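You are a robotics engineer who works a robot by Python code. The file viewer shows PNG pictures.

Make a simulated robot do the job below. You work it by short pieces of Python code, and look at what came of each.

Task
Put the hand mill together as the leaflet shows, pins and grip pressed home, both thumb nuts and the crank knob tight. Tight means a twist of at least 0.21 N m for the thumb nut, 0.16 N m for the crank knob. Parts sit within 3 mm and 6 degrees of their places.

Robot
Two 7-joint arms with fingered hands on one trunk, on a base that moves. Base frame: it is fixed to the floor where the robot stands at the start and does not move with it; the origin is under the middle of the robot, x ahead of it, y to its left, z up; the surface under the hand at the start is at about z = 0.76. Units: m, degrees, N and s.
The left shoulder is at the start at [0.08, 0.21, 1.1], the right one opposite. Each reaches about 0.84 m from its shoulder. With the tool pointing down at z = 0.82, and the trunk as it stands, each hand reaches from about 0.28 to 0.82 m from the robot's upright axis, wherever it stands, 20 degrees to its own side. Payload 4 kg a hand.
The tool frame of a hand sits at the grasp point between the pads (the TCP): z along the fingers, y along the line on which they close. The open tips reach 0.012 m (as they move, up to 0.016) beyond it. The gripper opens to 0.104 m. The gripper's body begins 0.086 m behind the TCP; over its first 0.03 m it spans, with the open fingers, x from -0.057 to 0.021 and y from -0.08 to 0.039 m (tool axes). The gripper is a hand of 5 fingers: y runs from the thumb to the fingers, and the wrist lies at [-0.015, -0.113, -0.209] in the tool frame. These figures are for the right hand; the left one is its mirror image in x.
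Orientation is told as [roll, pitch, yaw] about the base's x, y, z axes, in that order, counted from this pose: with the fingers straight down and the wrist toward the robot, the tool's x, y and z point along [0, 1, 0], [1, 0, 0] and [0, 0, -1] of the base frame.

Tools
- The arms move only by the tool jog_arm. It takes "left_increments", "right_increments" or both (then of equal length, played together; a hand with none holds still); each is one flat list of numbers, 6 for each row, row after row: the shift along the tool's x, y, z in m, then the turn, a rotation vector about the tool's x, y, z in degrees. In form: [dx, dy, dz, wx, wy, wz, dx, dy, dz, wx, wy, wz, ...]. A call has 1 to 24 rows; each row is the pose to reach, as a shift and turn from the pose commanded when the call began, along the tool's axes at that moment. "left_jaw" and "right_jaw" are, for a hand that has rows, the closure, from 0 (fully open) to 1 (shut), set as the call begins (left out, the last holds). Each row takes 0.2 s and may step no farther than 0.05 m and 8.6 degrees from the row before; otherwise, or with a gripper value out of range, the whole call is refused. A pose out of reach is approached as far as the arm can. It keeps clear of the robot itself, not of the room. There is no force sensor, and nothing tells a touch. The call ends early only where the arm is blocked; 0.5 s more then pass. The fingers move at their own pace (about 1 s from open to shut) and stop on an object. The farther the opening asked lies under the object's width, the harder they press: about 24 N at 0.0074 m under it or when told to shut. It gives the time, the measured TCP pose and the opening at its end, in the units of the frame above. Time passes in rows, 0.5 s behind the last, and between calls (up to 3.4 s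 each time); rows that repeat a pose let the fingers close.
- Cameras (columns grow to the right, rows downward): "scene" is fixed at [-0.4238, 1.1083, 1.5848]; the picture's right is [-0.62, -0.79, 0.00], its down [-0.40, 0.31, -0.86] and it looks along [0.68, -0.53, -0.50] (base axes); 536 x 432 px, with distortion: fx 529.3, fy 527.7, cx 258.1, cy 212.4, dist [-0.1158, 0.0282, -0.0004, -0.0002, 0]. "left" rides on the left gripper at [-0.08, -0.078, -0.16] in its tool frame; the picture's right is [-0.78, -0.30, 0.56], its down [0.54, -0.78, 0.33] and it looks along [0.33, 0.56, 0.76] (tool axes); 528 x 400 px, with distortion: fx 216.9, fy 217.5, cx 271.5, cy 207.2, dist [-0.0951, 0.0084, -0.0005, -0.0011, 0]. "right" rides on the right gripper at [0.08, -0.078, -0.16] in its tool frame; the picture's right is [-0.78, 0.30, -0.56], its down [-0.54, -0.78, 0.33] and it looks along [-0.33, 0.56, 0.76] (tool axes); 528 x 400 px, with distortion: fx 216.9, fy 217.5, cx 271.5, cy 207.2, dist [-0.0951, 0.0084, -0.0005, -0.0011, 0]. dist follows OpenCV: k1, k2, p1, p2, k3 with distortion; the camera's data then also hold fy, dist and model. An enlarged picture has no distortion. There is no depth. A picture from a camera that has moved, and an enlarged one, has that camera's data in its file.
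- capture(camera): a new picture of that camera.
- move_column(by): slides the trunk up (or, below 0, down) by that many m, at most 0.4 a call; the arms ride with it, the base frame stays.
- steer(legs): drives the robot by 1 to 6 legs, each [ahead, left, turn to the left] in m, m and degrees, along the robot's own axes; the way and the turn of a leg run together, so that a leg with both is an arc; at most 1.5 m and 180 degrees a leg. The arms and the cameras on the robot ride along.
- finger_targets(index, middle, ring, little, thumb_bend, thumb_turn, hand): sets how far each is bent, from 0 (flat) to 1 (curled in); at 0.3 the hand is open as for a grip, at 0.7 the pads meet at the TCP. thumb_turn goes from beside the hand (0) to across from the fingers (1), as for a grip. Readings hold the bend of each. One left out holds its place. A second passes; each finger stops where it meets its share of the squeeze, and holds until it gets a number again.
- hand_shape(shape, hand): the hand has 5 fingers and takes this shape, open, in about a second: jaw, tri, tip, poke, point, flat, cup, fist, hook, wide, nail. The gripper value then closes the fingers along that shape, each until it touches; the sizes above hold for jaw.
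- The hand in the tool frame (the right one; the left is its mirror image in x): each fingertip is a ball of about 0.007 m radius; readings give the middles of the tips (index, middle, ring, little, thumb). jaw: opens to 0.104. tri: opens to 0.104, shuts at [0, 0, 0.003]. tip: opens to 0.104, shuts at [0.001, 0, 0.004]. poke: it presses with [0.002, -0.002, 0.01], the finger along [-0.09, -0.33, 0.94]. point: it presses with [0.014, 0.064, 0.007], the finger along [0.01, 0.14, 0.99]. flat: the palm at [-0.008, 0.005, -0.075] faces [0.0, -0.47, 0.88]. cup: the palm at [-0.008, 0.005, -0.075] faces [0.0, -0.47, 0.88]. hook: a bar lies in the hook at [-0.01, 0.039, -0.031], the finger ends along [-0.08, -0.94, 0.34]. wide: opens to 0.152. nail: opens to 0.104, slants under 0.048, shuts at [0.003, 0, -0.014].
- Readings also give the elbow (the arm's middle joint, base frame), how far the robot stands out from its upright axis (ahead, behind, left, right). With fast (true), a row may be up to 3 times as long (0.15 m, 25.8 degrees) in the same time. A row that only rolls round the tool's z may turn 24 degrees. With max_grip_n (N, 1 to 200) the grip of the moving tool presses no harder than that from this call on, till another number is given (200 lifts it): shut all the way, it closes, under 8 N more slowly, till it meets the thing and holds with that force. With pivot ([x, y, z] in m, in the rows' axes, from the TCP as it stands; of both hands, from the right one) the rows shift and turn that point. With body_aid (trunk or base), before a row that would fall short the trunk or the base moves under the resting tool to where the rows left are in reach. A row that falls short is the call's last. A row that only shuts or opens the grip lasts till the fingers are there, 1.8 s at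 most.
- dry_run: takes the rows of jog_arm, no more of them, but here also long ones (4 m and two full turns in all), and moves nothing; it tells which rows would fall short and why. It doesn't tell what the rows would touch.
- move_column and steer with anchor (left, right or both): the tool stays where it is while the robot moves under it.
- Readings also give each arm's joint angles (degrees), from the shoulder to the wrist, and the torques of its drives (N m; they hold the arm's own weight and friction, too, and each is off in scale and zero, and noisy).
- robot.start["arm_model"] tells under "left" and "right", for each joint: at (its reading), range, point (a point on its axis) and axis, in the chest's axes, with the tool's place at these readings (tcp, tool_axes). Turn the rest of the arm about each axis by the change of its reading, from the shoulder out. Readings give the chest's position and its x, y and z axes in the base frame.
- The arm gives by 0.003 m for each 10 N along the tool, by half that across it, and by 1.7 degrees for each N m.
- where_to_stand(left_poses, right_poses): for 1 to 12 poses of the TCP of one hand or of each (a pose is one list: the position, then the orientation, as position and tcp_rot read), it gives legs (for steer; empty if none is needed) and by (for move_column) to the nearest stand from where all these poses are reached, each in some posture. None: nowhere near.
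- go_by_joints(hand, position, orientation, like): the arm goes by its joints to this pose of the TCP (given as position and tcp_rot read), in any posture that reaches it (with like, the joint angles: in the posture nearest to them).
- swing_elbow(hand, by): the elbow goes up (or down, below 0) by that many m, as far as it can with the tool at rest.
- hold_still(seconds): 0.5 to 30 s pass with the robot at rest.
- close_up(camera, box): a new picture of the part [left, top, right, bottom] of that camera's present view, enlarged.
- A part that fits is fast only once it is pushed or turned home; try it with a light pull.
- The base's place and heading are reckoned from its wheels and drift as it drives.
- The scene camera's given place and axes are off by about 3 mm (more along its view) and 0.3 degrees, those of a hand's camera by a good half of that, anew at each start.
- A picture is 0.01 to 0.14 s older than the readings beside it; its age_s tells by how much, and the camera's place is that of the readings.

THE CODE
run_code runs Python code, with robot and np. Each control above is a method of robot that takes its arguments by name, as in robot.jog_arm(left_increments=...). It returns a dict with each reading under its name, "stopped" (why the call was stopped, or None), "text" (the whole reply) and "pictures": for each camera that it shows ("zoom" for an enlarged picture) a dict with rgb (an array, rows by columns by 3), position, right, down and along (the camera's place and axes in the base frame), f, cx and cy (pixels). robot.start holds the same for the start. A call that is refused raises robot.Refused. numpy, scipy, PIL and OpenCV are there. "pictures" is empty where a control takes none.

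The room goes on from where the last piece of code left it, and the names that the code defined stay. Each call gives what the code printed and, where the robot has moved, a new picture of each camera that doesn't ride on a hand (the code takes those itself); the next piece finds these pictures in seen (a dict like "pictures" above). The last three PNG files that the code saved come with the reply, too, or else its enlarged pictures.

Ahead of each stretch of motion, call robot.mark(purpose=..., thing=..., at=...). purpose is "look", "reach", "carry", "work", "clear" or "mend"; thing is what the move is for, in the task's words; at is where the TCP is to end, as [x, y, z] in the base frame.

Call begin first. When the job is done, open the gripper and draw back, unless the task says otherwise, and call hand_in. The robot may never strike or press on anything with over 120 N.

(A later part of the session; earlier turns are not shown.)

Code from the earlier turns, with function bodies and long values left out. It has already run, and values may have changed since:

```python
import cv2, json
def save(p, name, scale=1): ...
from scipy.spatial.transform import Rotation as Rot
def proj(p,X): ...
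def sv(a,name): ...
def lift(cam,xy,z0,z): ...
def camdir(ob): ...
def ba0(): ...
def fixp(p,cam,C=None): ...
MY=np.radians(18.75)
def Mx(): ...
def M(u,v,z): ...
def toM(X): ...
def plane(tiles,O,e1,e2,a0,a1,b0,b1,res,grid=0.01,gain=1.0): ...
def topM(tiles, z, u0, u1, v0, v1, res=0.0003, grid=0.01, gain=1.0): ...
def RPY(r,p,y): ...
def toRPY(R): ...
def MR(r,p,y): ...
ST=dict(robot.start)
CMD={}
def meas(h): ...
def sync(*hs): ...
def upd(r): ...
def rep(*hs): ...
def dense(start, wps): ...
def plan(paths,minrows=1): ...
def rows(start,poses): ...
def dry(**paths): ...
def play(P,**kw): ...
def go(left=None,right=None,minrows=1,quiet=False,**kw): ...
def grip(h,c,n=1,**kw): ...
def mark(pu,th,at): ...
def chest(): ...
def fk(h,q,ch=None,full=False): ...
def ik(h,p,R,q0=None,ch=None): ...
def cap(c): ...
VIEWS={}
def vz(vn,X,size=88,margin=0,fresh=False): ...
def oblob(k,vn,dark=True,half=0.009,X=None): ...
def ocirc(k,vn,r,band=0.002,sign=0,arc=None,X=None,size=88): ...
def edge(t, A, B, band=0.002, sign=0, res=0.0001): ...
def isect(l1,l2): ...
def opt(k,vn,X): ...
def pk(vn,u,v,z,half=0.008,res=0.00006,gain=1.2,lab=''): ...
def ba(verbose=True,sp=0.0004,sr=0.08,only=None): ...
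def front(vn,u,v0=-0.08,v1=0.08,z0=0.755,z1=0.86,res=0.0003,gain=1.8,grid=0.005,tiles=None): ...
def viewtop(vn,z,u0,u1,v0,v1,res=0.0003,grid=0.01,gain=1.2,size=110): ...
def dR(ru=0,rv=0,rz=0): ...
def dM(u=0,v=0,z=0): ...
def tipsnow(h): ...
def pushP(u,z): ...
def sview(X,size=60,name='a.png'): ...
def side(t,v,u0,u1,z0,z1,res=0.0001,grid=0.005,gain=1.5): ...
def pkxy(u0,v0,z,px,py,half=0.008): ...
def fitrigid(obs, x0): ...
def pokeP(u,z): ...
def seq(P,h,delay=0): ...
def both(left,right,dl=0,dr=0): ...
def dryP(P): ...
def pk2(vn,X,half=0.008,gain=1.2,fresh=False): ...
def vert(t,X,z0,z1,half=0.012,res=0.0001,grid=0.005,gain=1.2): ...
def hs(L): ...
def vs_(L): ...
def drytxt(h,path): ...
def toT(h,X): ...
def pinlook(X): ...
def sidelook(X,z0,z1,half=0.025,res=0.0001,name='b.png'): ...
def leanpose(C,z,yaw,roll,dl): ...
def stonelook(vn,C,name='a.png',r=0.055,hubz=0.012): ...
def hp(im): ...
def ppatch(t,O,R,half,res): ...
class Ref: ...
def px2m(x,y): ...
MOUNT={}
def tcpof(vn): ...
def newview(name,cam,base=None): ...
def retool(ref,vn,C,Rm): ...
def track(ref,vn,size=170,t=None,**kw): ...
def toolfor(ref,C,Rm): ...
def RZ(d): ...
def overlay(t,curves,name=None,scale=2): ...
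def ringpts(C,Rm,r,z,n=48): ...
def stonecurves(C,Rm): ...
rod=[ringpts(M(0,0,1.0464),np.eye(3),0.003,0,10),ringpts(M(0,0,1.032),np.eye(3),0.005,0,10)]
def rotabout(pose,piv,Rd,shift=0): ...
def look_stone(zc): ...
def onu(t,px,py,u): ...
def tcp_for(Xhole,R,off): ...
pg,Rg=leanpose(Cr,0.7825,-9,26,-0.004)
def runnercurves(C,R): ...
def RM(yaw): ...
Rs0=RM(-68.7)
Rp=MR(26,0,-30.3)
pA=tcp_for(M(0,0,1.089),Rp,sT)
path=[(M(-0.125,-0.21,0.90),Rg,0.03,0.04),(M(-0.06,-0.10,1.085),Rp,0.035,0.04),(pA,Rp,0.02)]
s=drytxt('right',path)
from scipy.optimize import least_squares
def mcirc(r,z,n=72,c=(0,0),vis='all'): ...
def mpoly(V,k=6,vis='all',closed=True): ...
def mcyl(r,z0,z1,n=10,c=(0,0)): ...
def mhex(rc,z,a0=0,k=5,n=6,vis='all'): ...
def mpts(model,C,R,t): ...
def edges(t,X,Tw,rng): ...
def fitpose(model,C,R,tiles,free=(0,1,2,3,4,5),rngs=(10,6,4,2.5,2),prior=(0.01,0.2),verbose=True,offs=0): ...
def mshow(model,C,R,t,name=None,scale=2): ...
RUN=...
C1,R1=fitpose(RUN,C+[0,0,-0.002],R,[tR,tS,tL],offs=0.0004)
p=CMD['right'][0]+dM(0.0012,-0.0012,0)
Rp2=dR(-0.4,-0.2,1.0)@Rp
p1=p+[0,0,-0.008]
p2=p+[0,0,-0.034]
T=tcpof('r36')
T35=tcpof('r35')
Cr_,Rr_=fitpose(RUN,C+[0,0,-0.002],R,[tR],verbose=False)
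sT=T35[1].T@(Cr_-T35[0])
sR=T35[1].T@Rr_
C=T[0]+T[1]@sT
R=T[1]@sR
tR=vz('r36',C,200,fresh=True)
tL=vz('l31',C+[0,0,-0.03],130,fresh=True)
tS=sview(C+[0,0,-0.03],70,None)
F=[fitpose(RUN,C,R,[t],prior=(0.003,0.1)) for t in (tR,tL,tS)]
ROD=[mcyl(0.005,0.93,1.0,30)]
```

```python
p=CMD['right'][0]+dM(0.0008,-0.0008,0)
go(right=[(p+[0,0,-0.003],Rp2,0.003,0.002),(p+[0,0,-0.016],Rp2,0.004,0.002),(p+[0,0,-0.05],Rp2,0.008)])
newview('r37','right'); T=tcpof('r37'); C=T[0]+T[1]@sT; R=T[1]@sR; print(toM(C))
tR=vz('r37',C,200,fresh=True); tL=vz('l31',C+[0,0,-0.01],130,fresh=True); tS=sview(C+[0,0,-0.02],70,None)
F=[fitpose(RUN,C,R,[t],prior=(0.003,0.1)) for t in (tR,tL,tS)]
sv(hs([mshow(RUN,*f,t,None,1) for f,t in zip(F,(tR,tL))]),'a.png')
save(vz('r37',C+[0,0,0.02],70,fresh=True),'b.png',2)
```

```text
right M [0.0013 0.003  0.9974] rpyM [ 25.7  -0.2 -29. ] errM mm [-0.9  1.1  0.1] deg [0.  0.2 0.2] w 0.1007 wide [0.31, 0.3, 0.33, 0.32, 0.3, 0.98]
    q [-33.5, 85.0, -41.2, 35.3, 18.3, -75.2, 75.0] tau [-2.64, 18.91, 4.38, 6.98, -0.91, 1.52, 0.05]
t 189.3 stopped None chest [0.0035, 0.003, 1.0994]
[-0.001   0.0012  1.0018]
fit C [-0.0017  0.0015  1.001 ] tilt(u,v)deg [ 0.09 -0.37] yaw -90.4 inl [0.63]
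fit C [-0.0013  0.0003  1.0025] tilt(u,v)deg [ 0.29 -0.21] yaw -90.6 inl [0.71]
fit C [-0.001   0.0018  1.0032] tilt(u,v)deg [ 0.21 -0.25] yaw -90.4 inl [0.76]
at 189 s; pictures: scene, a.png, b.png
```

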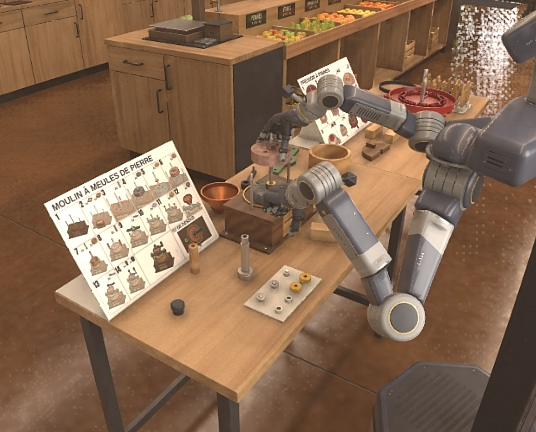

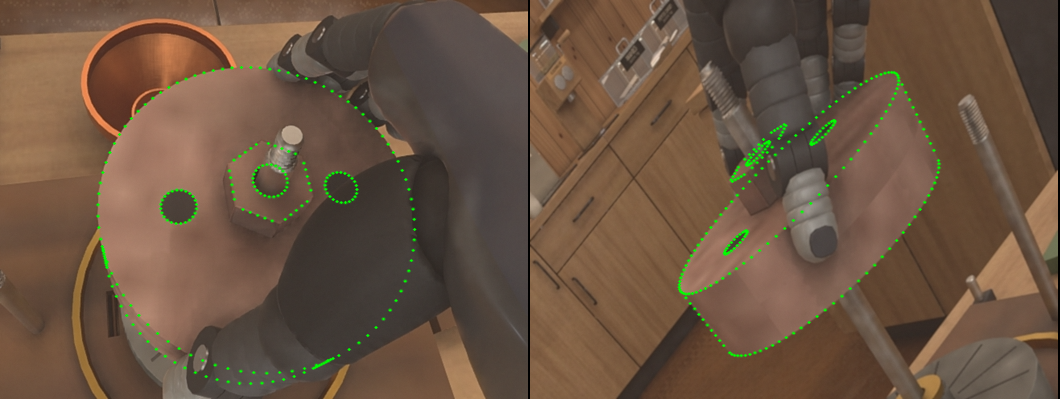

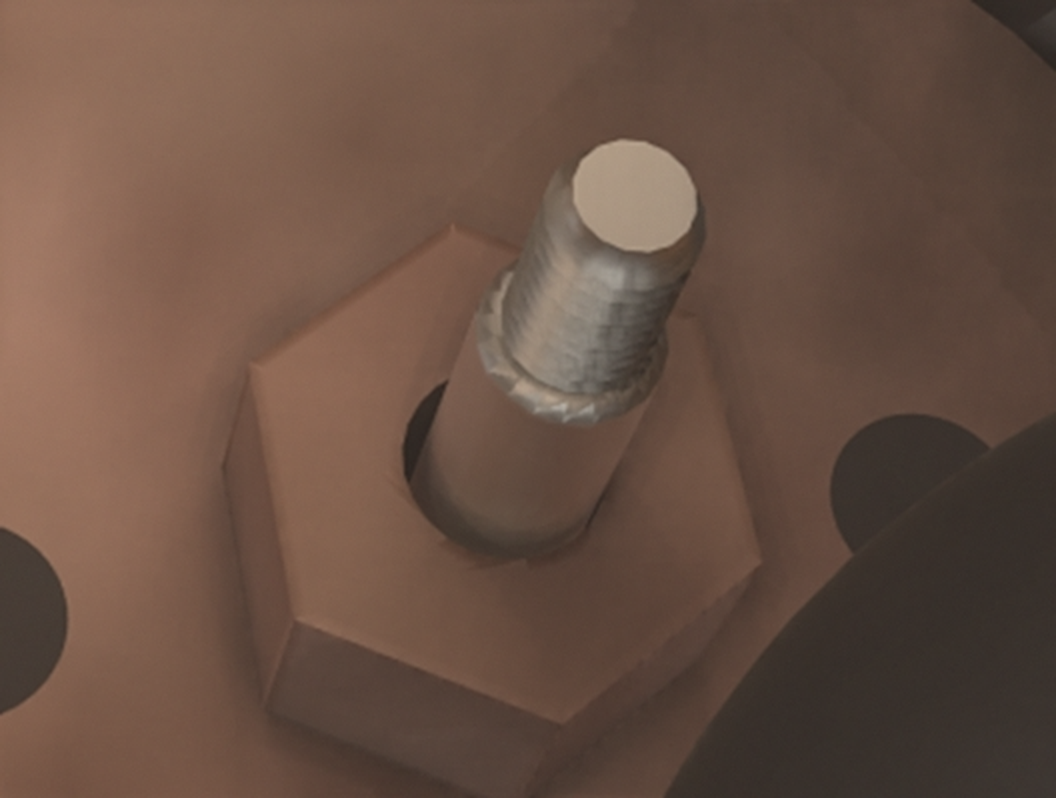

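```python
p=CMD['right'][0]+dM(-0.0008,-0.0006,0)
def atz(p,z): q=np.array(p,float); q[2]=z; return q
go(right=[(atz(p,0.99),Rp2,0.006,0.002),(atz(p,0.925),Rp2,0.012,0.003),(atz(p,0.9095),Rp2,0.004)])
newview('r38','right'); T=tcpof('r38'); C=T[0]+T[1]@sT; R=T[1]@sR; print(toM(C))
tR=vz('r38',C,200,fresh=True); tL=vz('l31',C+[0,0,-0.01],110,fresh=True); tS=sview(C+[0,0,-0.02],70,None)
F=[fitpose(RUN,C,R,[t],prior=(0.003,0.1)) for t in (tR,tL,tS)]
save(tR,'a.png',2); save(tL,'b.png',2)
```

```text
right M [-0.0007  0.0024  0.9099] rpyM [ 25.6  -0.2 -29. ] errM mm [-2.1  1.   0.4] deg [-0.   0.2  0.2] w 0.1006 wide [0.31, 0.3, 0.33, 0.32, 0.3, 0.98]
    q [-32.3, 74.8, -42.4, 38.4, 14.3, -68.8, 78.8] tau [-1.91, 18.5, 4.34, 8.04, -0.77, 1.34, 0.06]
t 191.8 stopped None chest [0.0034, 0.0029, 1.0995]
[-0.0007 -0.0004  0.9138]
fit C [-0.0012  0.0001  0.9125] tilt(u,v)deg [ 0.33 -0.12] yaw -90.5 inl [0.6]
fit C [-0.0018 -0.0002  0.9135] tilt(u,v)deg [0.41 0.02] yaw -90.8 inl [0.71]
fit C [-0.0024  0.0015  0.9147] tilt(u,v)deg [ 0.57 -0.01] yaw -90.4 inl [0.62]
at 192 s; pictures: scene, a.png, b.png
```

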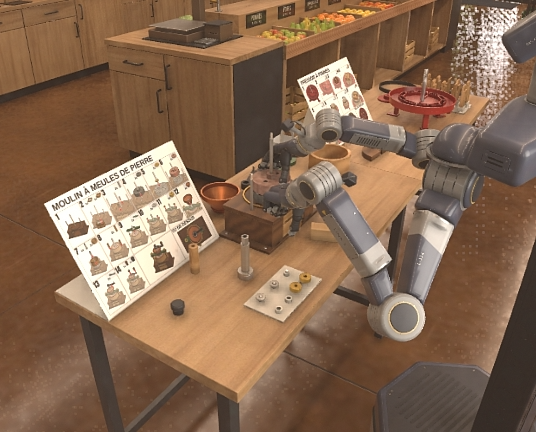

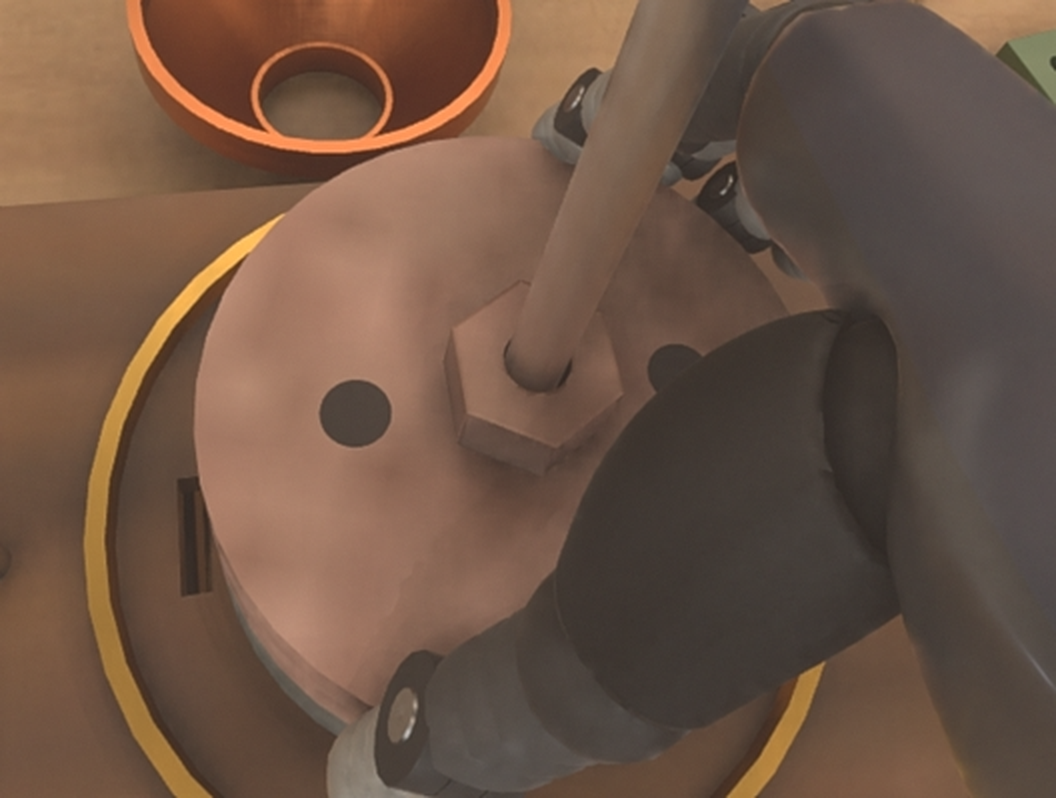

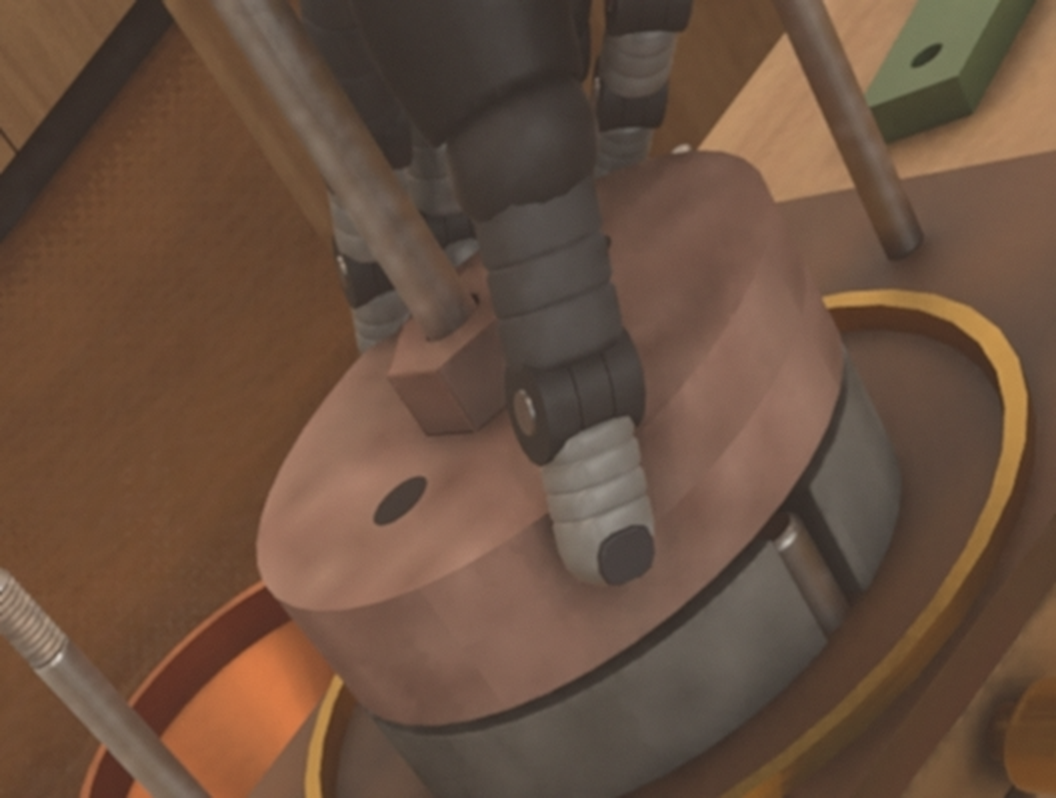

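```python
go(right=[(atz(p,0.9058),Rp2,0.002)])
grip('right',0.2)
tL=vz('l31',C+[0,0,-0.01],110,fresh=True); tS=sview(C+[0,0,-0.02],70,None)
F=[fitpose(RUN,C+[0,0,-0.002],R,[t],prior=(0.003,0.1)) for t in (tL,tS)]
save(tL,'b.png',2)
```

```text
right M [0.0005 0.0024 0.9055] rpyM [ 25.7  -0.3 -29. ] errM mm [-1.   1.1 -0.3] deg [-0.   0.1  0.2] w 0.1005 wide [0.31, 0.3, 0.33, 0.32, 0.3, 0.98]
    q [-32.4, 74.6, -42.4, 38.0, 14.2, -68.1, 78.9] tau [-1.91, 16.98, 4.21, 6.67, -0.85, 1.28, 0.04]
t 193.0 stopped None chest [0.0029, 0.0028, 1.0995]
right M [0.0014 0.0014 0.9039] rpyM [ 25.6  -0.2 -29. ] errM mm [-0.   0.1 -1.9] deg [-0.   0.2  0.2] w 0.1217 wide [0.25, 0.25, 0.24, 0.19, 0.01, 0.98]
    q [-32.5, 74.6, -42.4, 37.5, 14.2, -67.8, 78.7] tau [-1.57, 14.15, 3.44, 5.5, -0.4, 0.52, -0.16]
t 194.5 stopped None chest [0.0021, 0.0027, 1.1008]
    tips [[0.0065, 0.0677, -0.0016], [-0.0107, 0.0679, -0.0015], [-0.0271, 0.0678, -0.0054], [-0.0429, 0.0657, -0.0251], [0.0005, -0.0691, -0.0034]]
fit C [-0.0004  0.0004  0.9102] tilt(u,v)deg [0.08 0.02] yaw -90.8 inl [0.75]
fit C [-0.0015  0.0021  0.9117] tilt(u,v)deg [ 0.13 -0.1 ] yaw -90.5 inl [0.6]
at 195 s; pictures: scene, b.png
```

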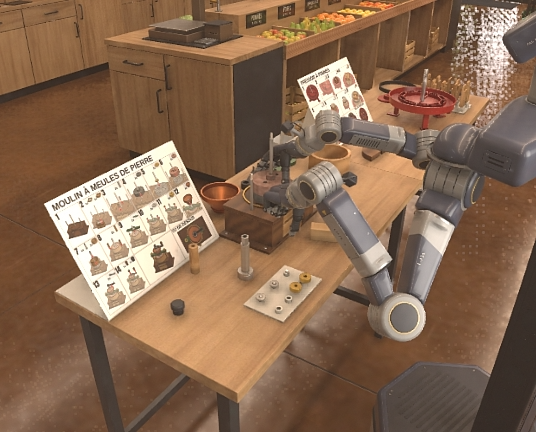

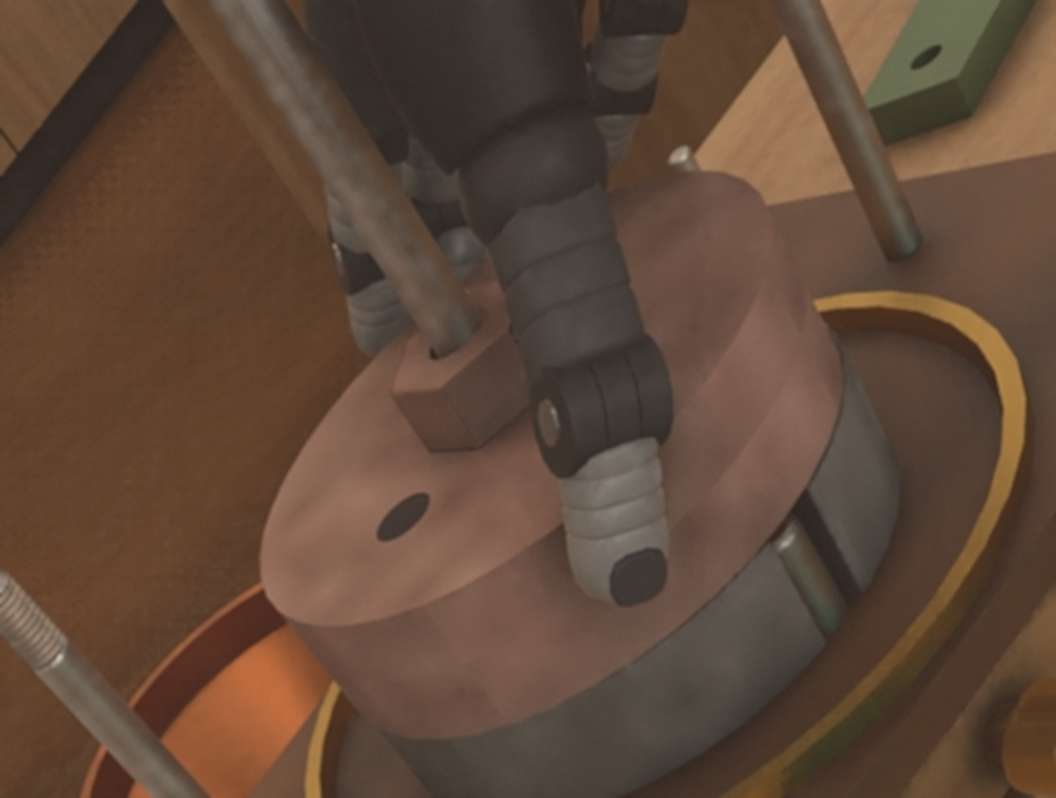

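```python
def campose(h,p,R):
    Rc=R@MOUNT[h][1]; return dict(position=p+R@MOUNT[h][0],right=Rc[:,0],down=Rc[:,1],along=Rc[:,2],f=217,cx=271.5,cy=207.2)
def pix(h,p,R,X):
    c=campose(h,p,R); d=np.atleast_2d(X)-c['position']; z=d@c['along']; x=d@c['right']/z; y=d@c['down']/z; r2=x*x+y*y; k=1-0.0951*r2+0.0084*r2*r2
    return np.c_[271.5+217*x*k,207.2+217*y*k].round(0),toM(c['position'])
print(pix('right',M(-0.2,-0.21,0.91),MR(0,-12,33),[M(0,0,1.046),M(0,0,0.89)]))
for pp,RR in [(M(-0.16,-0.25,0.87),MR(0,-25,40)),(M(-0.16,-0.25,0.87),MR(0,-30,45)),(M(-0.15,-0.23,0.86),MR(0,-32,45))]:
    print(pix('right',pp,RR,[M(0,0,1.07),M(0,0,0.91)]))
    p=CMD['right'][0]
    print(drytxt('right',[(p+[0,0,0.10]+dM(-0.003,-0.005,0),Rp2,0.035,0.02),(M(-0.07,-0.11,1.015),MR(20,0,-20),0.04,0.04),(pp,RR,0.04)]))
for y in (-30,-15,0):
    Rs=MR(0,0,y+20); Rm=MR(0,0,y)
    print(y,drytxt('left',[(M(-0.0835,0.25,0.92),Rs),(M(-0.0835,0.25,0.855),Rs,0.04,0),(M(-0.0835,0.25,0.95),Rs),(M(-0.05,0.12,1.15),Rm),(M(-0.02,0.06,1.155),Rm,0.04,0)]))
print([ (j['range']) for j in robot.start['arm_model']['left']['joints']] if 'joints' in robot.start['arm_model']['left'] else robot.start['arm_model']['left'])
```

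```text
(array([[325.,  22.],
       [261., 103.]]), array([-0.3355, -0.2026,  1.0503]))
(array([[312.,  14.],
       [250.,  97.]]), array([-0.3174, -0.2776,  0.982 ]))
every row is in reach
(array([[311.,  41.],
       [253., 116.]]), array([-0.3209, -0.2978,  0.9696]))
every row is in reach
(array([[316.,  43.],
       [256., 120.]]), array([-0.3133, -0.2802,  0.9544]))
every row is in reach
-30 every row is in reach
-15 every row is in reach
0 every row is in reach
{'at': [64.92, 89.49, -28.32, 87.4, 71.8, -115.4, 9.72], 'range': [[-107.0, 107.0], [-66.0, 124.0], [-147.0, 147.0], [2.0, 147.0], [-164.0, 164.0], [-115.0, 115.0], [-172.0, 172.0]], 'point': [[0.0767, 0.2081, 0.0706], [0.0769, 0.2083, 0.0006], [0.115, 0.2898, 0.0001], [0.1954, 0.4839, -0.0189], [0.2305, 0.4508, 0.0665], [0.3222, 0.4194, 0.2461], [0.3645, 0.4194, 0.1903]], 'axis': [[-0.0028, -0.0016, 1.0], [0.9057, -0.4239, 0.0019], [-0.4239, -0.9057, 0.0063], [0.7968, -0.3763, -0.4727], [-0.4493, 0.1541, -0.88], [-0.1349, -0.9854, -0.1037], [-0.605, -0.001, 0.7962]], 'slides': [False, False, False, False, False, False, False], 'tcp': [0.4365, 0.4046, 0.0373], 'tool_axes': [[0.0006, 1.0, 0.0016], [1.0, -0.0006, 0.004], [0.004, 0.0016, -1.0]]}
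at 195 s; pictures: scene
```

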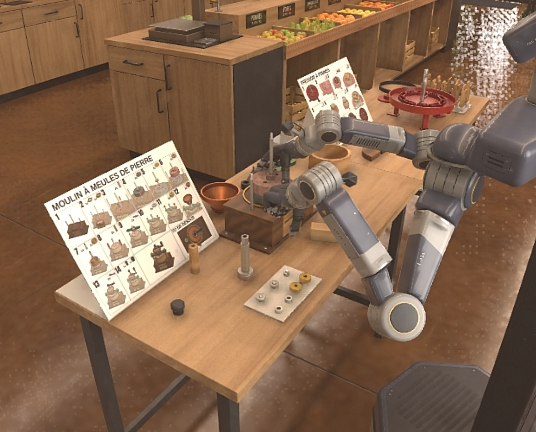

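```python
mark('reach','steel sleeve',M(-0.0835,0.25,0.855))
r=robot.hand_shape(shape='tri',hand='left'); upd(r)
pRp=M(-0.15,-0.23,0.87); RRp=MR(0,-32,45); p=CMD['right'][0]
pathR=[(p+[0,0,0.10]+dM(-0.003,-0.005,0),Rp2,0.035,0.02),(M(-0.07,-0.11,1.015),MR(20,0,-20),0.04,0.04),(pRp,RRp,0.04)]
r=play(both([(M(-0.0835,0.25,0.915),MR(0,0,5),0.03)],pathR,6,0),left_jaw=0.5); rep()
newview('l40','left'); newview('r40','right'); print(toM(tcpof('l40')[0]))
save(VIEWS['r40']['fix'],'a.png',2)
t=vz('l40',M(-0.0835,0.25,0.85),130,fresh=True); save(t,'b.png',2)
sv(viewtop('l40',0.881,-0.105,-0.062,0.228,0.272,0.00006,0.005,1.3,size=60),'c.png')
```

```text
left M [-0.0839  0.2508  0.9152] rpyM [ 0.3 -0.1  5.1] errM mm [-0.4  0.8  0.2] deg [ 0.3 -0.1  0.1] w 0.0514 tri [0.5, 0.5, 0.95, 0.96, 0.5, 1.0]
    q [81.8, 59.4, -54.3, 102.8, 46.3, -92.5, 19.3] tau [1.04, 11.7, 3.76, 3.57, -0.1, 0.47, -0.23]
right M [-0.1509 -0.2308  0.8713] rpyM [ -0.3 -32.2  45. ] errM mm [-0.9 -0.8  1.3] deg [-0.  -0.3 -0.2] w 0.1214 wide [0.25, 0.25, 0.24, 0.19, 0.01, 0.98]
    q [29.5, 35.1, -45.0, 91.1, 72.0, -61.1, -43.9] tau [-1.75, 7.69, 4.76, 6.12, 0.98, 0.59, -0.04]
t 199.7 stopped None chest [0.0026, 0.0009, 1.0993]
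[-0.085   0.2491  0.9146]
at 200 s; pictures: scene, a.png, b.png, c.png
```

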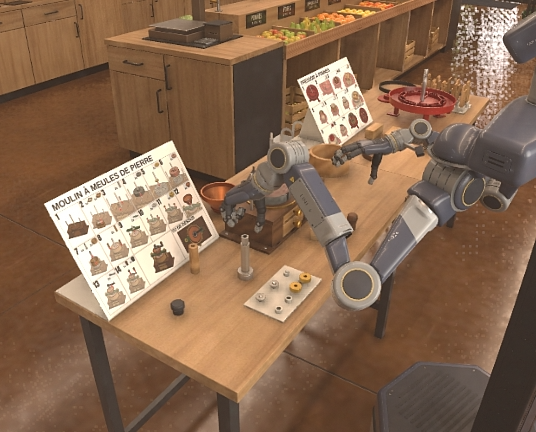

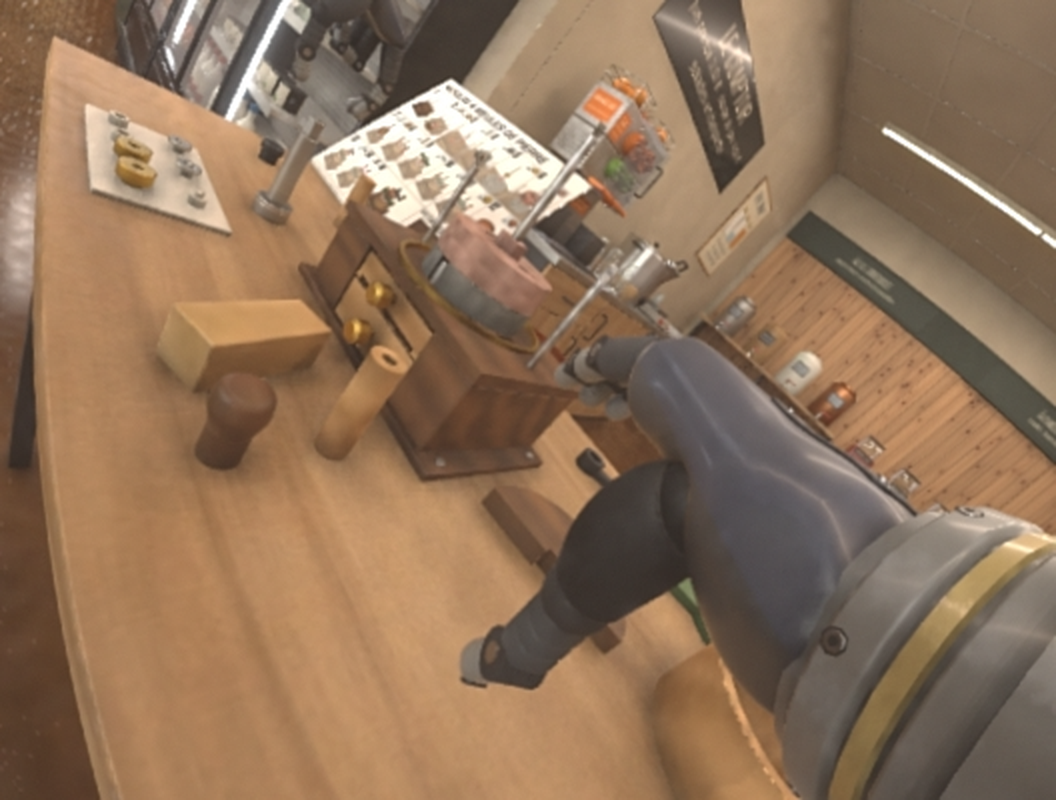

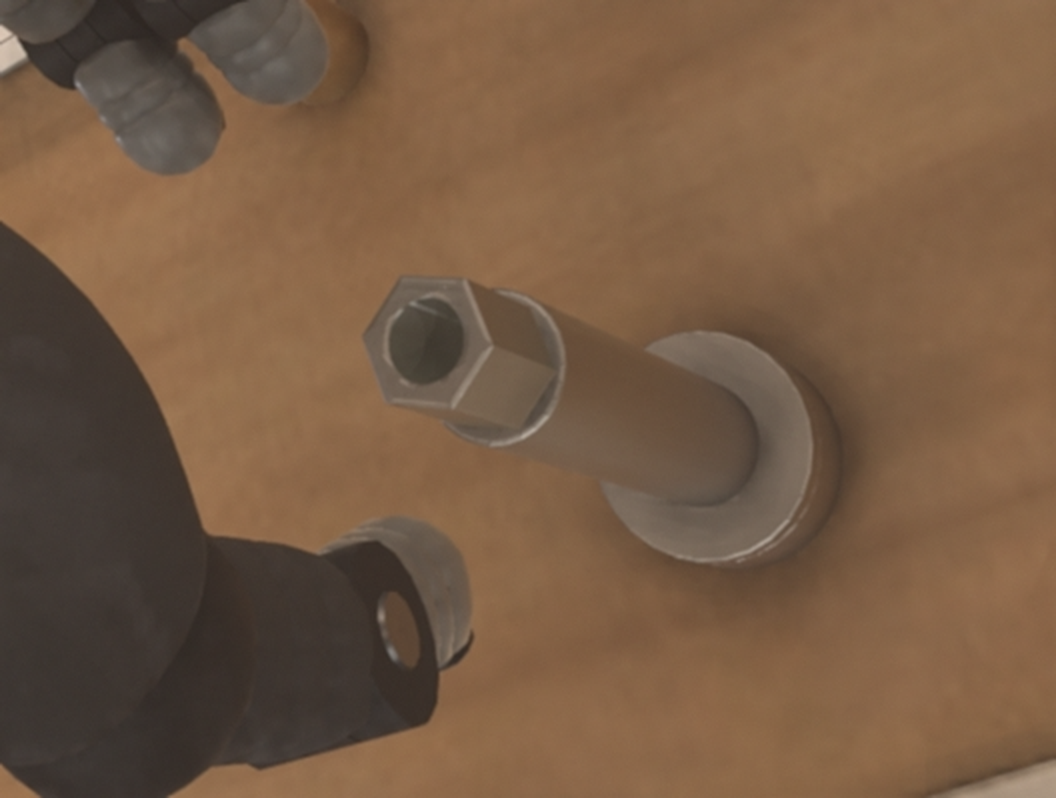

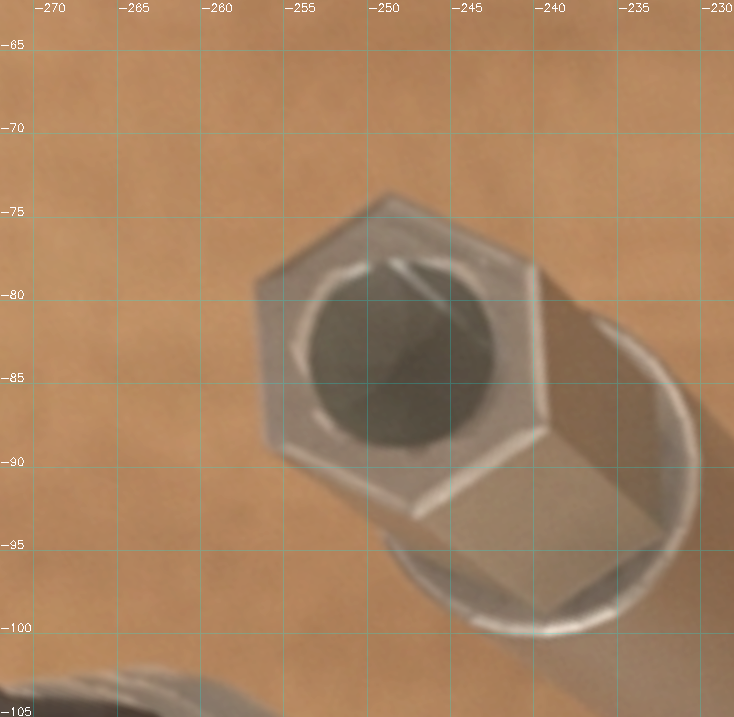

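```python
def SLVm(ht=0.020,hs_=0.1045,L=0.1215,rs=0.020):
    return [mhex(0.0098,0,30,6,vis='top'),mcirc(0.0056,0,24,vis='face'),mcirc(0.011,-ht,36,vis='near'),mcyl(0.011,-0.035,-0.095,14),mcirc(rs,-hs_,48,vis='near'),mcirc(rs,-L,48,vis='bottom'),mcyl(rs,-hs_-0.002,-L+0.002,4)]
SLV=SLVm()
tl=VIEWS['l40']['tiles'][0]; tr=vz('r40',M(-0.0835,0.25,0.82),90,fresh=True); ts=sview(M(-0.0835,0.25,0.82),70,None)
Cs,Rs=fitpose(SLV,M(-0.0833,0.248,0.881),RM(34.4),[tl],free=(0,1,5),rngs=(5,3,2))
sv(hs([mshow(SLV,Cs,Rs,t,None,1) for t in (tl,tr,ts)]),'a.png')
sv(hs([vert(t,M(-0.0835,0.249,0),0.75,0.89,0.03,0.0002,0.01,1.3) for t in (tr,ts)]),'b.png')
```

```text
fit C [-0.0833  0.2479  0.881 ] tilt(u,v)deg [0. 0.] yaw 33.3 inl [0.76]
at 200 s; pictures: a.png, b.png
```

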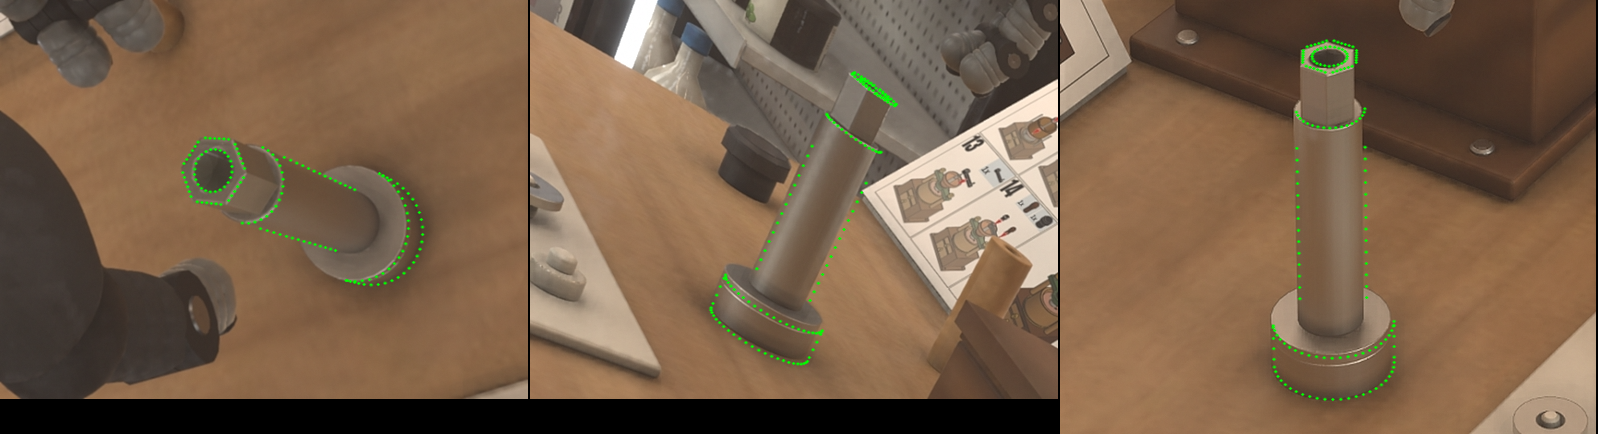

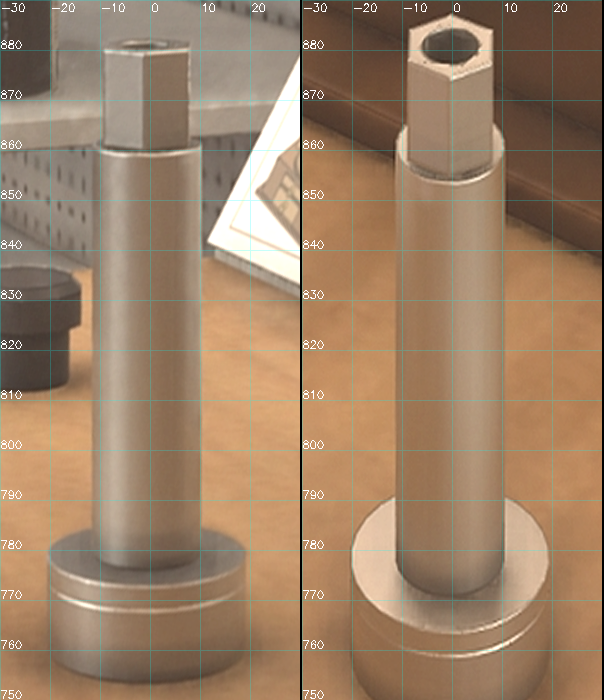

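```python
SLV=SLVm(hs_=0.1025)
Rs5=MR(0,0,5); pS=M(-0.0822,0.2490,0.851)
go(left=[(pS,Rs5,0.02)],left_jaw=0.58)
newview('l41','left'); T=tcpof('l41'); print(toM(T[0]), ST['left_fingertips'])
tl=vz('l41',M(-0.0833,0.248,0.84),170,fresh=True)
Cs,Rs=fitpose(SLV,M(-0.0833,0.248,0.881),RM(33.3),[tl],free=(0,1,5),rngs=(8,5,3,2))
print('tool',T[1].T@(Cs-T[0])); mshow(SLV,Cs,Rs,tl,'a.png')
```

```text
left M [-0.0843  0.2492  0.8514] rpyM [0.2 0.  4.9] errM mm [-2.1  0.2  0.4] deg [ 0.2  0.  -0. ] w 0.042 tri [0.53, 0.53, 0.95, 0.96, 0.54, 1.0]
    q [85.3, 50.1, -60.9, 102.3, 39.2, -84.6, 16.3] tau [1.5, 9.97, 2.8, 4.25, -0.11, 0.51, -0.31]
t 200.8 stopped None chest [0.0026, 0.0009, 1.0997]
[-0.0834  0.2489  0.8497] [[-0.0094, 0.028, 0.0037], [0.0087, 0.0288, 0.0044], [0.0255, -0.0068, -0.0542], [0.0359, -0.0091, -0.0624], [0.001, -0.03, 0.0025]]
fit C [-0.0827  0.2492  0.881 ] tilt(u,v)deg [0. 0.] yaw 34.7 inl [0.6]
tool [ 0.0004  0.0007 -0.0313]
at 201 s; pictures: scene, a.png
```

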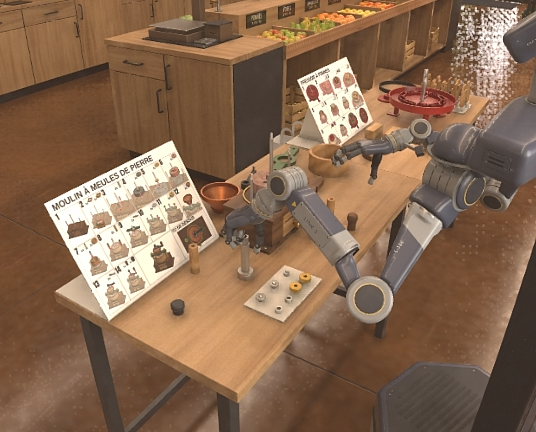

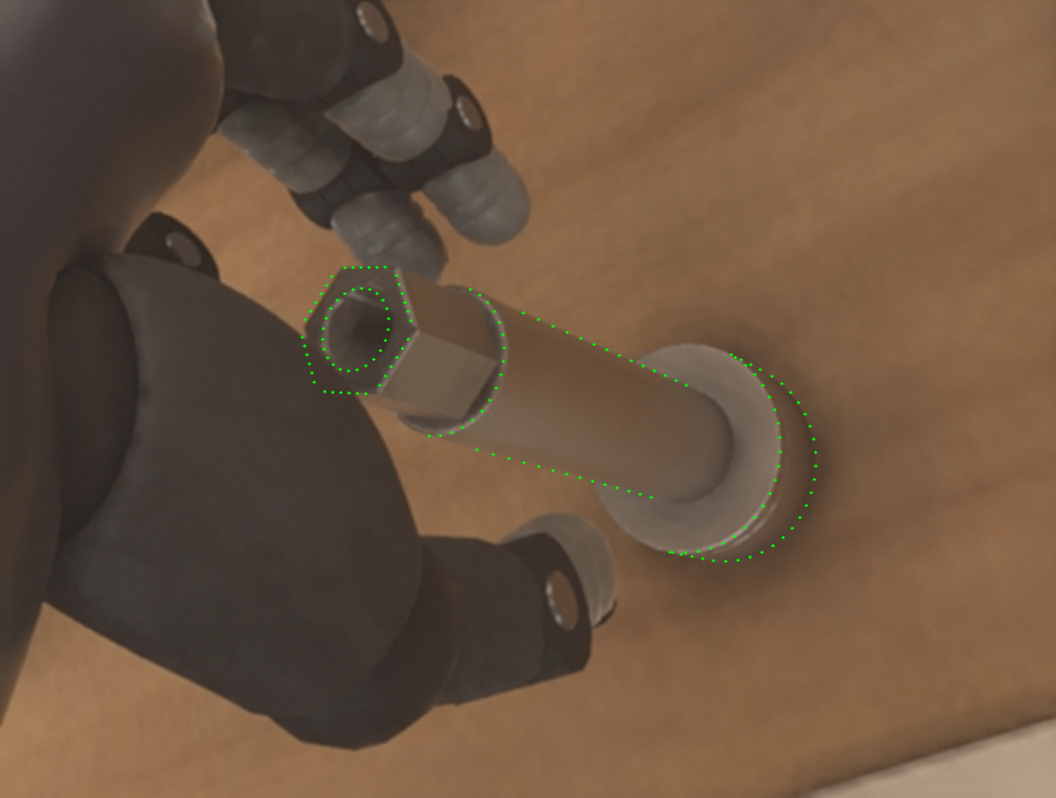

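```python
grip('left',1.0,max_grip_n=15)
mark('carry','steel sleeve',M(0,0,1.001))
p=CMD['left'][0]
go(left=[(p+[0,0,0.008],Rs5,0.004),(p+[0,0,0.04],Rs5,0.015)])
newview('l42','left'); T=tcpof('l42'); print(toM(T[0]), ST['left_fingertips'])
C=T[0]+T[1]@np.array([0.0004,0,-0.031])
tl=vz('l42',C-[0,0,0.04],170,fresh=True); tr=vz('r40',C-[0,0,0.06],90,fresh=True); ts=sview(C-[0,0,0.06],70,None)
F=[fitpose(SLV,C,RM(34),[t],rngs=(12,8,5,3,2),prior=(0.003,0.1)) for t in (tl,tr,ts)]
sv(hs([mshow(SLV,*f,t,None,1) for f,t in zip(F,(tl,tr,ts))]),'a.png')
```

```text
left M [-0.0842  0.2491  0.8514] rpyM [ 0.2 -0.1  5.1] errM mm [-2.   0.1  0.4] deg [ 0.2 -0.1  0.1] w 0.0125 tri [0.67, 0.66, 1.0, 1.0, 0.62, 1.0]
    q [85.3, 50.1, -60.9, 102.4, 39.2, -84.6, 16.4] tau [1.0, 11.55, 3.51, 4.11, -0.15, 0.58, -0.23]
t 203.3 stopped None chest [0.0027, 0.001, 1.0997]
    tips [[-0.0084, 0.0098, 0.0036], [0.0095, 0.0118, 0.0036], [0.0248, -0.006, -0.0647], [0.0363, -0.0056, -0.0698], [0.0001, -0.0169, 0.0029]]
left M [-0.0837  0.2493  0.8916] rpyM [ 0.3 -0.1  5.1] errM mm [-1.5  0.3  0.6] deg [ 0.3 -0.1  0.1] w 0.0117 tri [0.68, 0.66, 1.0, 1.0, 0.62, 1.0]
    q [83.1, 56.0, -57.1, 103.0, 43.7, -89.5, 18.6] tau [1.46, 11.89, 4.51, 4.34, -0.19, 0.71, -0.28]
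t 204.7 stopped None chest [0.0034, 0.0013, 1.1012]
[-0.0836  0.2483  0.8903] [[-0.008, 0.0088, 0.0044], [0.0103, 0.012, 0.0038], [0.0252, -0.004, -0.0653], [0.0369, -0.0065, -0.0698], [0.0001, -0.0169, 0.0029]]
fit C [-0.0844  0.2503  0.9198] tilt(u,v)deg [ 0.89 -0.67] yaw 33.3 inl [0.59]
fit C [-0.0826  0.2595  0.9199] tilt(u,v)deg [1.35 4.05] yaw 32.9 inl [0.67]
fit C [-0.0799  0.2426  0.9148] tilt(u,v)deg [ 0.35 -1.19] yaw 31.4 inl [0.77]
at 205 s; pictures: scene, a.png
```

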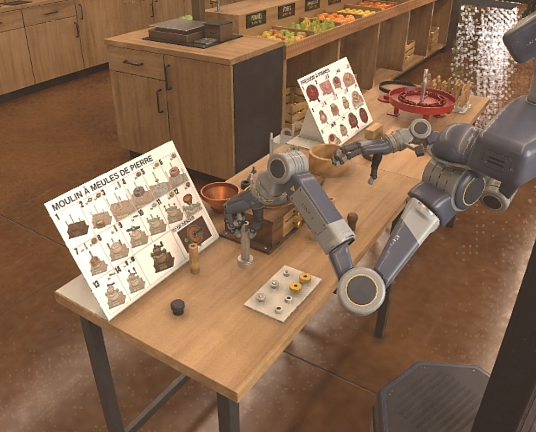

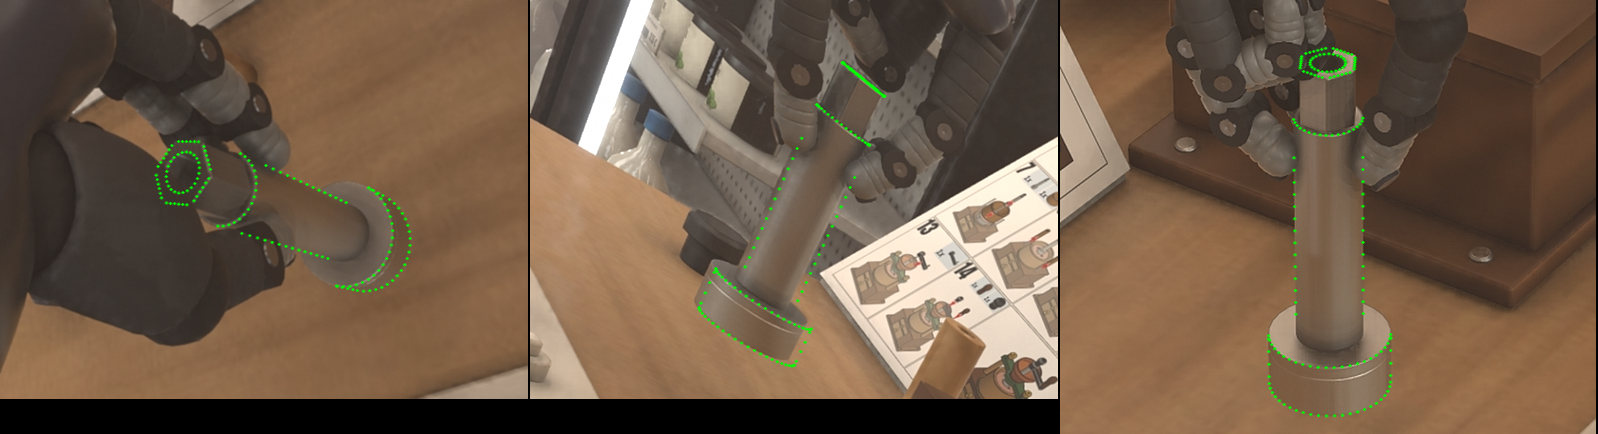

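```python
vT=T[1].T@(F[0][0]-T[0]); vR=T[1].T@F[0][1]
Rm=RM(29.4)@vR.T; print(toRPY(Rm)-[0,0,np.degrees(MY)])
pA=tcp_for(M(0,0,1.180),Rm,vT); print(toM(pA))
path=[(M(-0.08,0.21,1.04),Rs5,0.035,0.05),(M(-0.045,0.07,1.153),Rm,0.035,0.03),(pA,Rm,0.02)]
s=drytxt('left',path); print(s)
if s.startswith('every'):
    go(left=path)
    newview('l43','left'); T=tcpof('l43'); C=T[0]+T[1]@vT; R=T[1]@vR; print(toM(C))
    tl=vz('l43',C-[0,0,0.04],170,fresh=True); tr=vz('r40',M(0,0,1.07),110,fresh=True); ts=sview(M(0,0,1.1),100,None)
    F=[fitpose(SLV,C,R,[t],rngs=(12,8,5,3,2),prior=(0.002,0.03)) for t in (tl,tr,ts)]
    sv(hs([mshow(SLV,*f,t,None,1) for f,t in zip(F,(tl,tr,ts))]),'a.png')
    t=vz('r40',M(0,0,1.06),50,fresh=True); sv(hs([vert(t,M(0,0,0),1.02,1.10,0.03,0.0001,0.005,1.5),vert(ts,M(0,0,0),1.02,1.10,0.03,0.0001,0.005,1.5)]),'b.png')
```

```text
[-0.5122 -0.8209  0.8953]
[ 0.0011 -0.0024  1.1505]
every row is in reach
left M [ 0.0004 -0.0028  1.1504] rpyM [-0.4 -0.7  1.2] errM mm [-0.7 -0.4 -0.1] deg [0.1 0.1 0.3] w 0.0121 tri [0.69, 0.66, 1.0, 1.0, 0.62, 1.0]
    q [33.7, 104.4, -51.5, 65.3, 56.6, -104.4, 40.8] tau [1.15, 15.89, 3.96, 1.12, -0.61, 0.58, -0.21]
t 208.7 stopped None chest [0.0032, 0.0012, 1.1014]
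[ 0.0005 -0.0007  1.179 ]
fit C [-0.0006 -0.0007  1.1809] tilt(u,v)deg [0.08 0.23] yaw 25.7 inl [0.65]
fit C [0.042  0.0402 1.1949] tilt(u,v)deg [-2.87 -0.49] yaw 29.6 inl [0.38]
fit C [ 0.0017 -0.0044  1.1781] tilt(u,v)deg [0.27 0.33] yaw 29.0 inl [0.85]
at 209 s; pictures: scene, a.png, b.png
```

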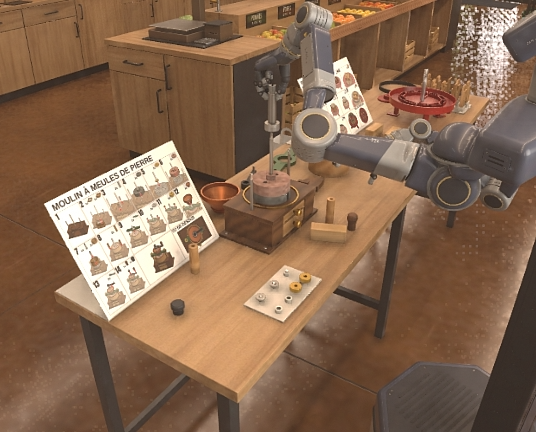

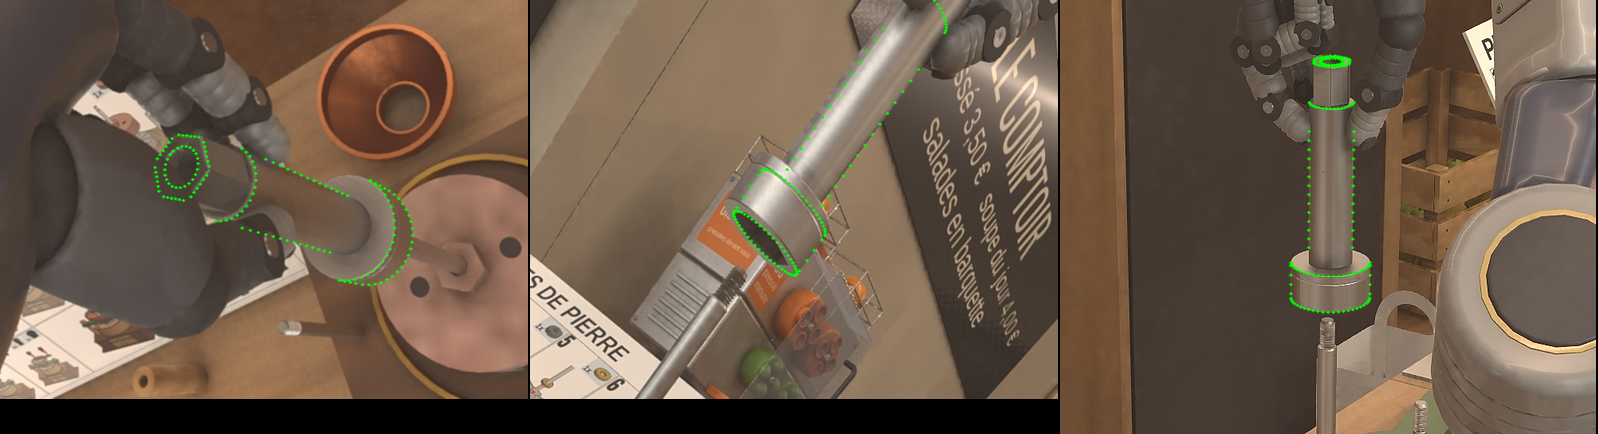

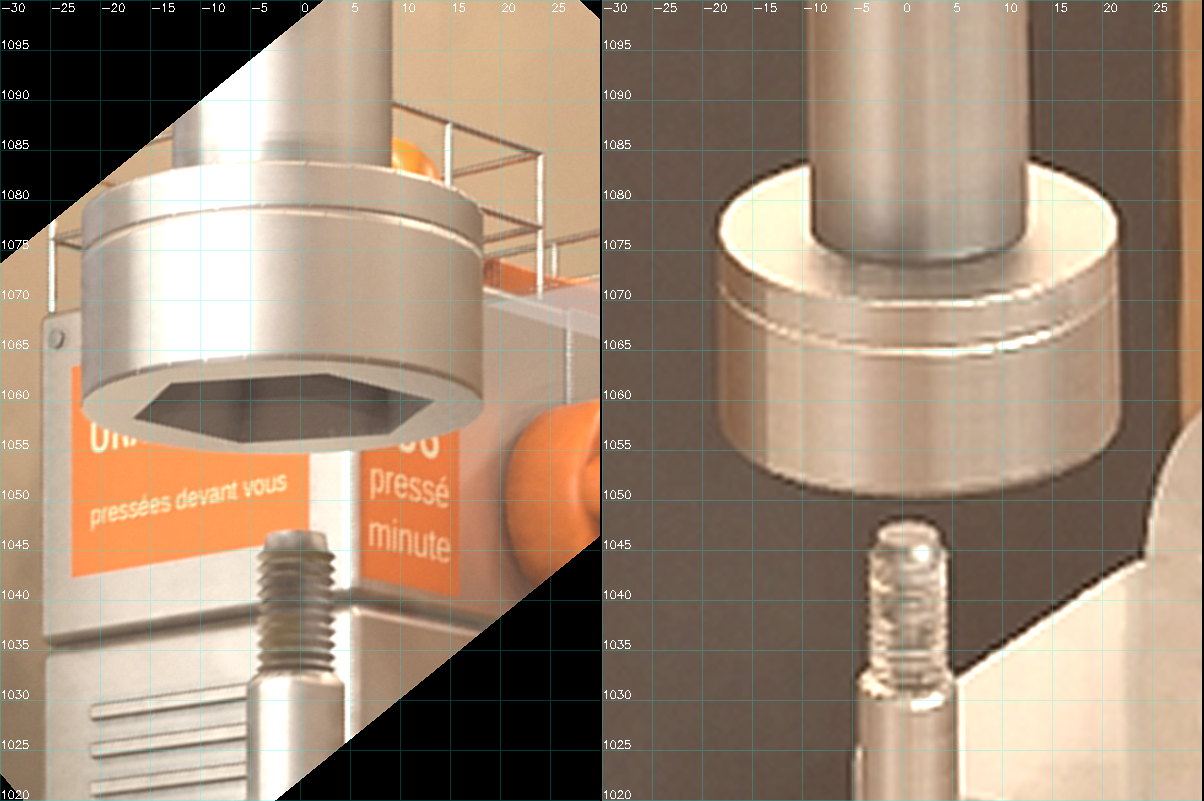

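```python
p=CMD['left'][0]+dM(0.0014,-0.0004,0)
go(left=[(p+[0,0,-0.008],Rm,0.005,0.002),(p+[0,0,-0.020],Rm,0.006,0.002),(p+[0,0,-0.058],Rm,0.004)])
newview('l44','left'); T=tcpof('l44'); C=T[0]+T[1]@vT; R=T[1]@vR; print(toM(C))
tl=vz('l44',C-[0,0,0.04],170,fresh=True); ts=sview(M(0,0,1.05),100,None)
F=[fitpose(SLV,C,R,[t],rngs=(12,8,5,3,2),prior=(0.002,0.03)) for t in (tl,ts)]; print('in hand',T[1].T@(F[0][0]-T[0]),vT)
t=vz('r40',M(0,0,1.04),110,fresh=True); sv(hs([vert(t,M(0,0,0),0.97,1.13,0.03,0.0002,0.01,1.5),vert(ts,M(0,0,0),0.97,1.13,0.03,0.0002,0.01,1.5)]),'b.png')
```

```text
left M [ 0.0017 -0.0032  1.0929] rpyM [-0.4 -0.7  1.4] errM mm [-0.7 -0.4  0.4] deg [0.1 0.1 0.5] w 0.0121 tri [0.69, 0.66, 1.0, 1.0, 0.62, 1.0]
    q [36.5, 96.5, -54.2, 73.5, 54.2, -101.3, 44.6] tau [1.14, 15.39, 4.19, 1.57, -0.62, 0.55, -0.2]
t 211.7 stopped None chest [0.0035, 0.0004, 1.1017]
[ 0.0016 -0.0019  1.1227]
fit C [ 0.0009 -0.0014  1.1237] tilt(u,v)deg [0.05 0.24] yaw 27.5 inl [0.71]
fit C [ 0.0047 -0.0061  1.1196] tilt(u,v)deg [0.56 0.4 ] yaw 29.0 inl [0.85]
in hand [ 0.0027 -0.0012 -0.0305] [ 0.0022 -0.0006 -0.0295]
at 212 s; pictures: scene, b.png
```

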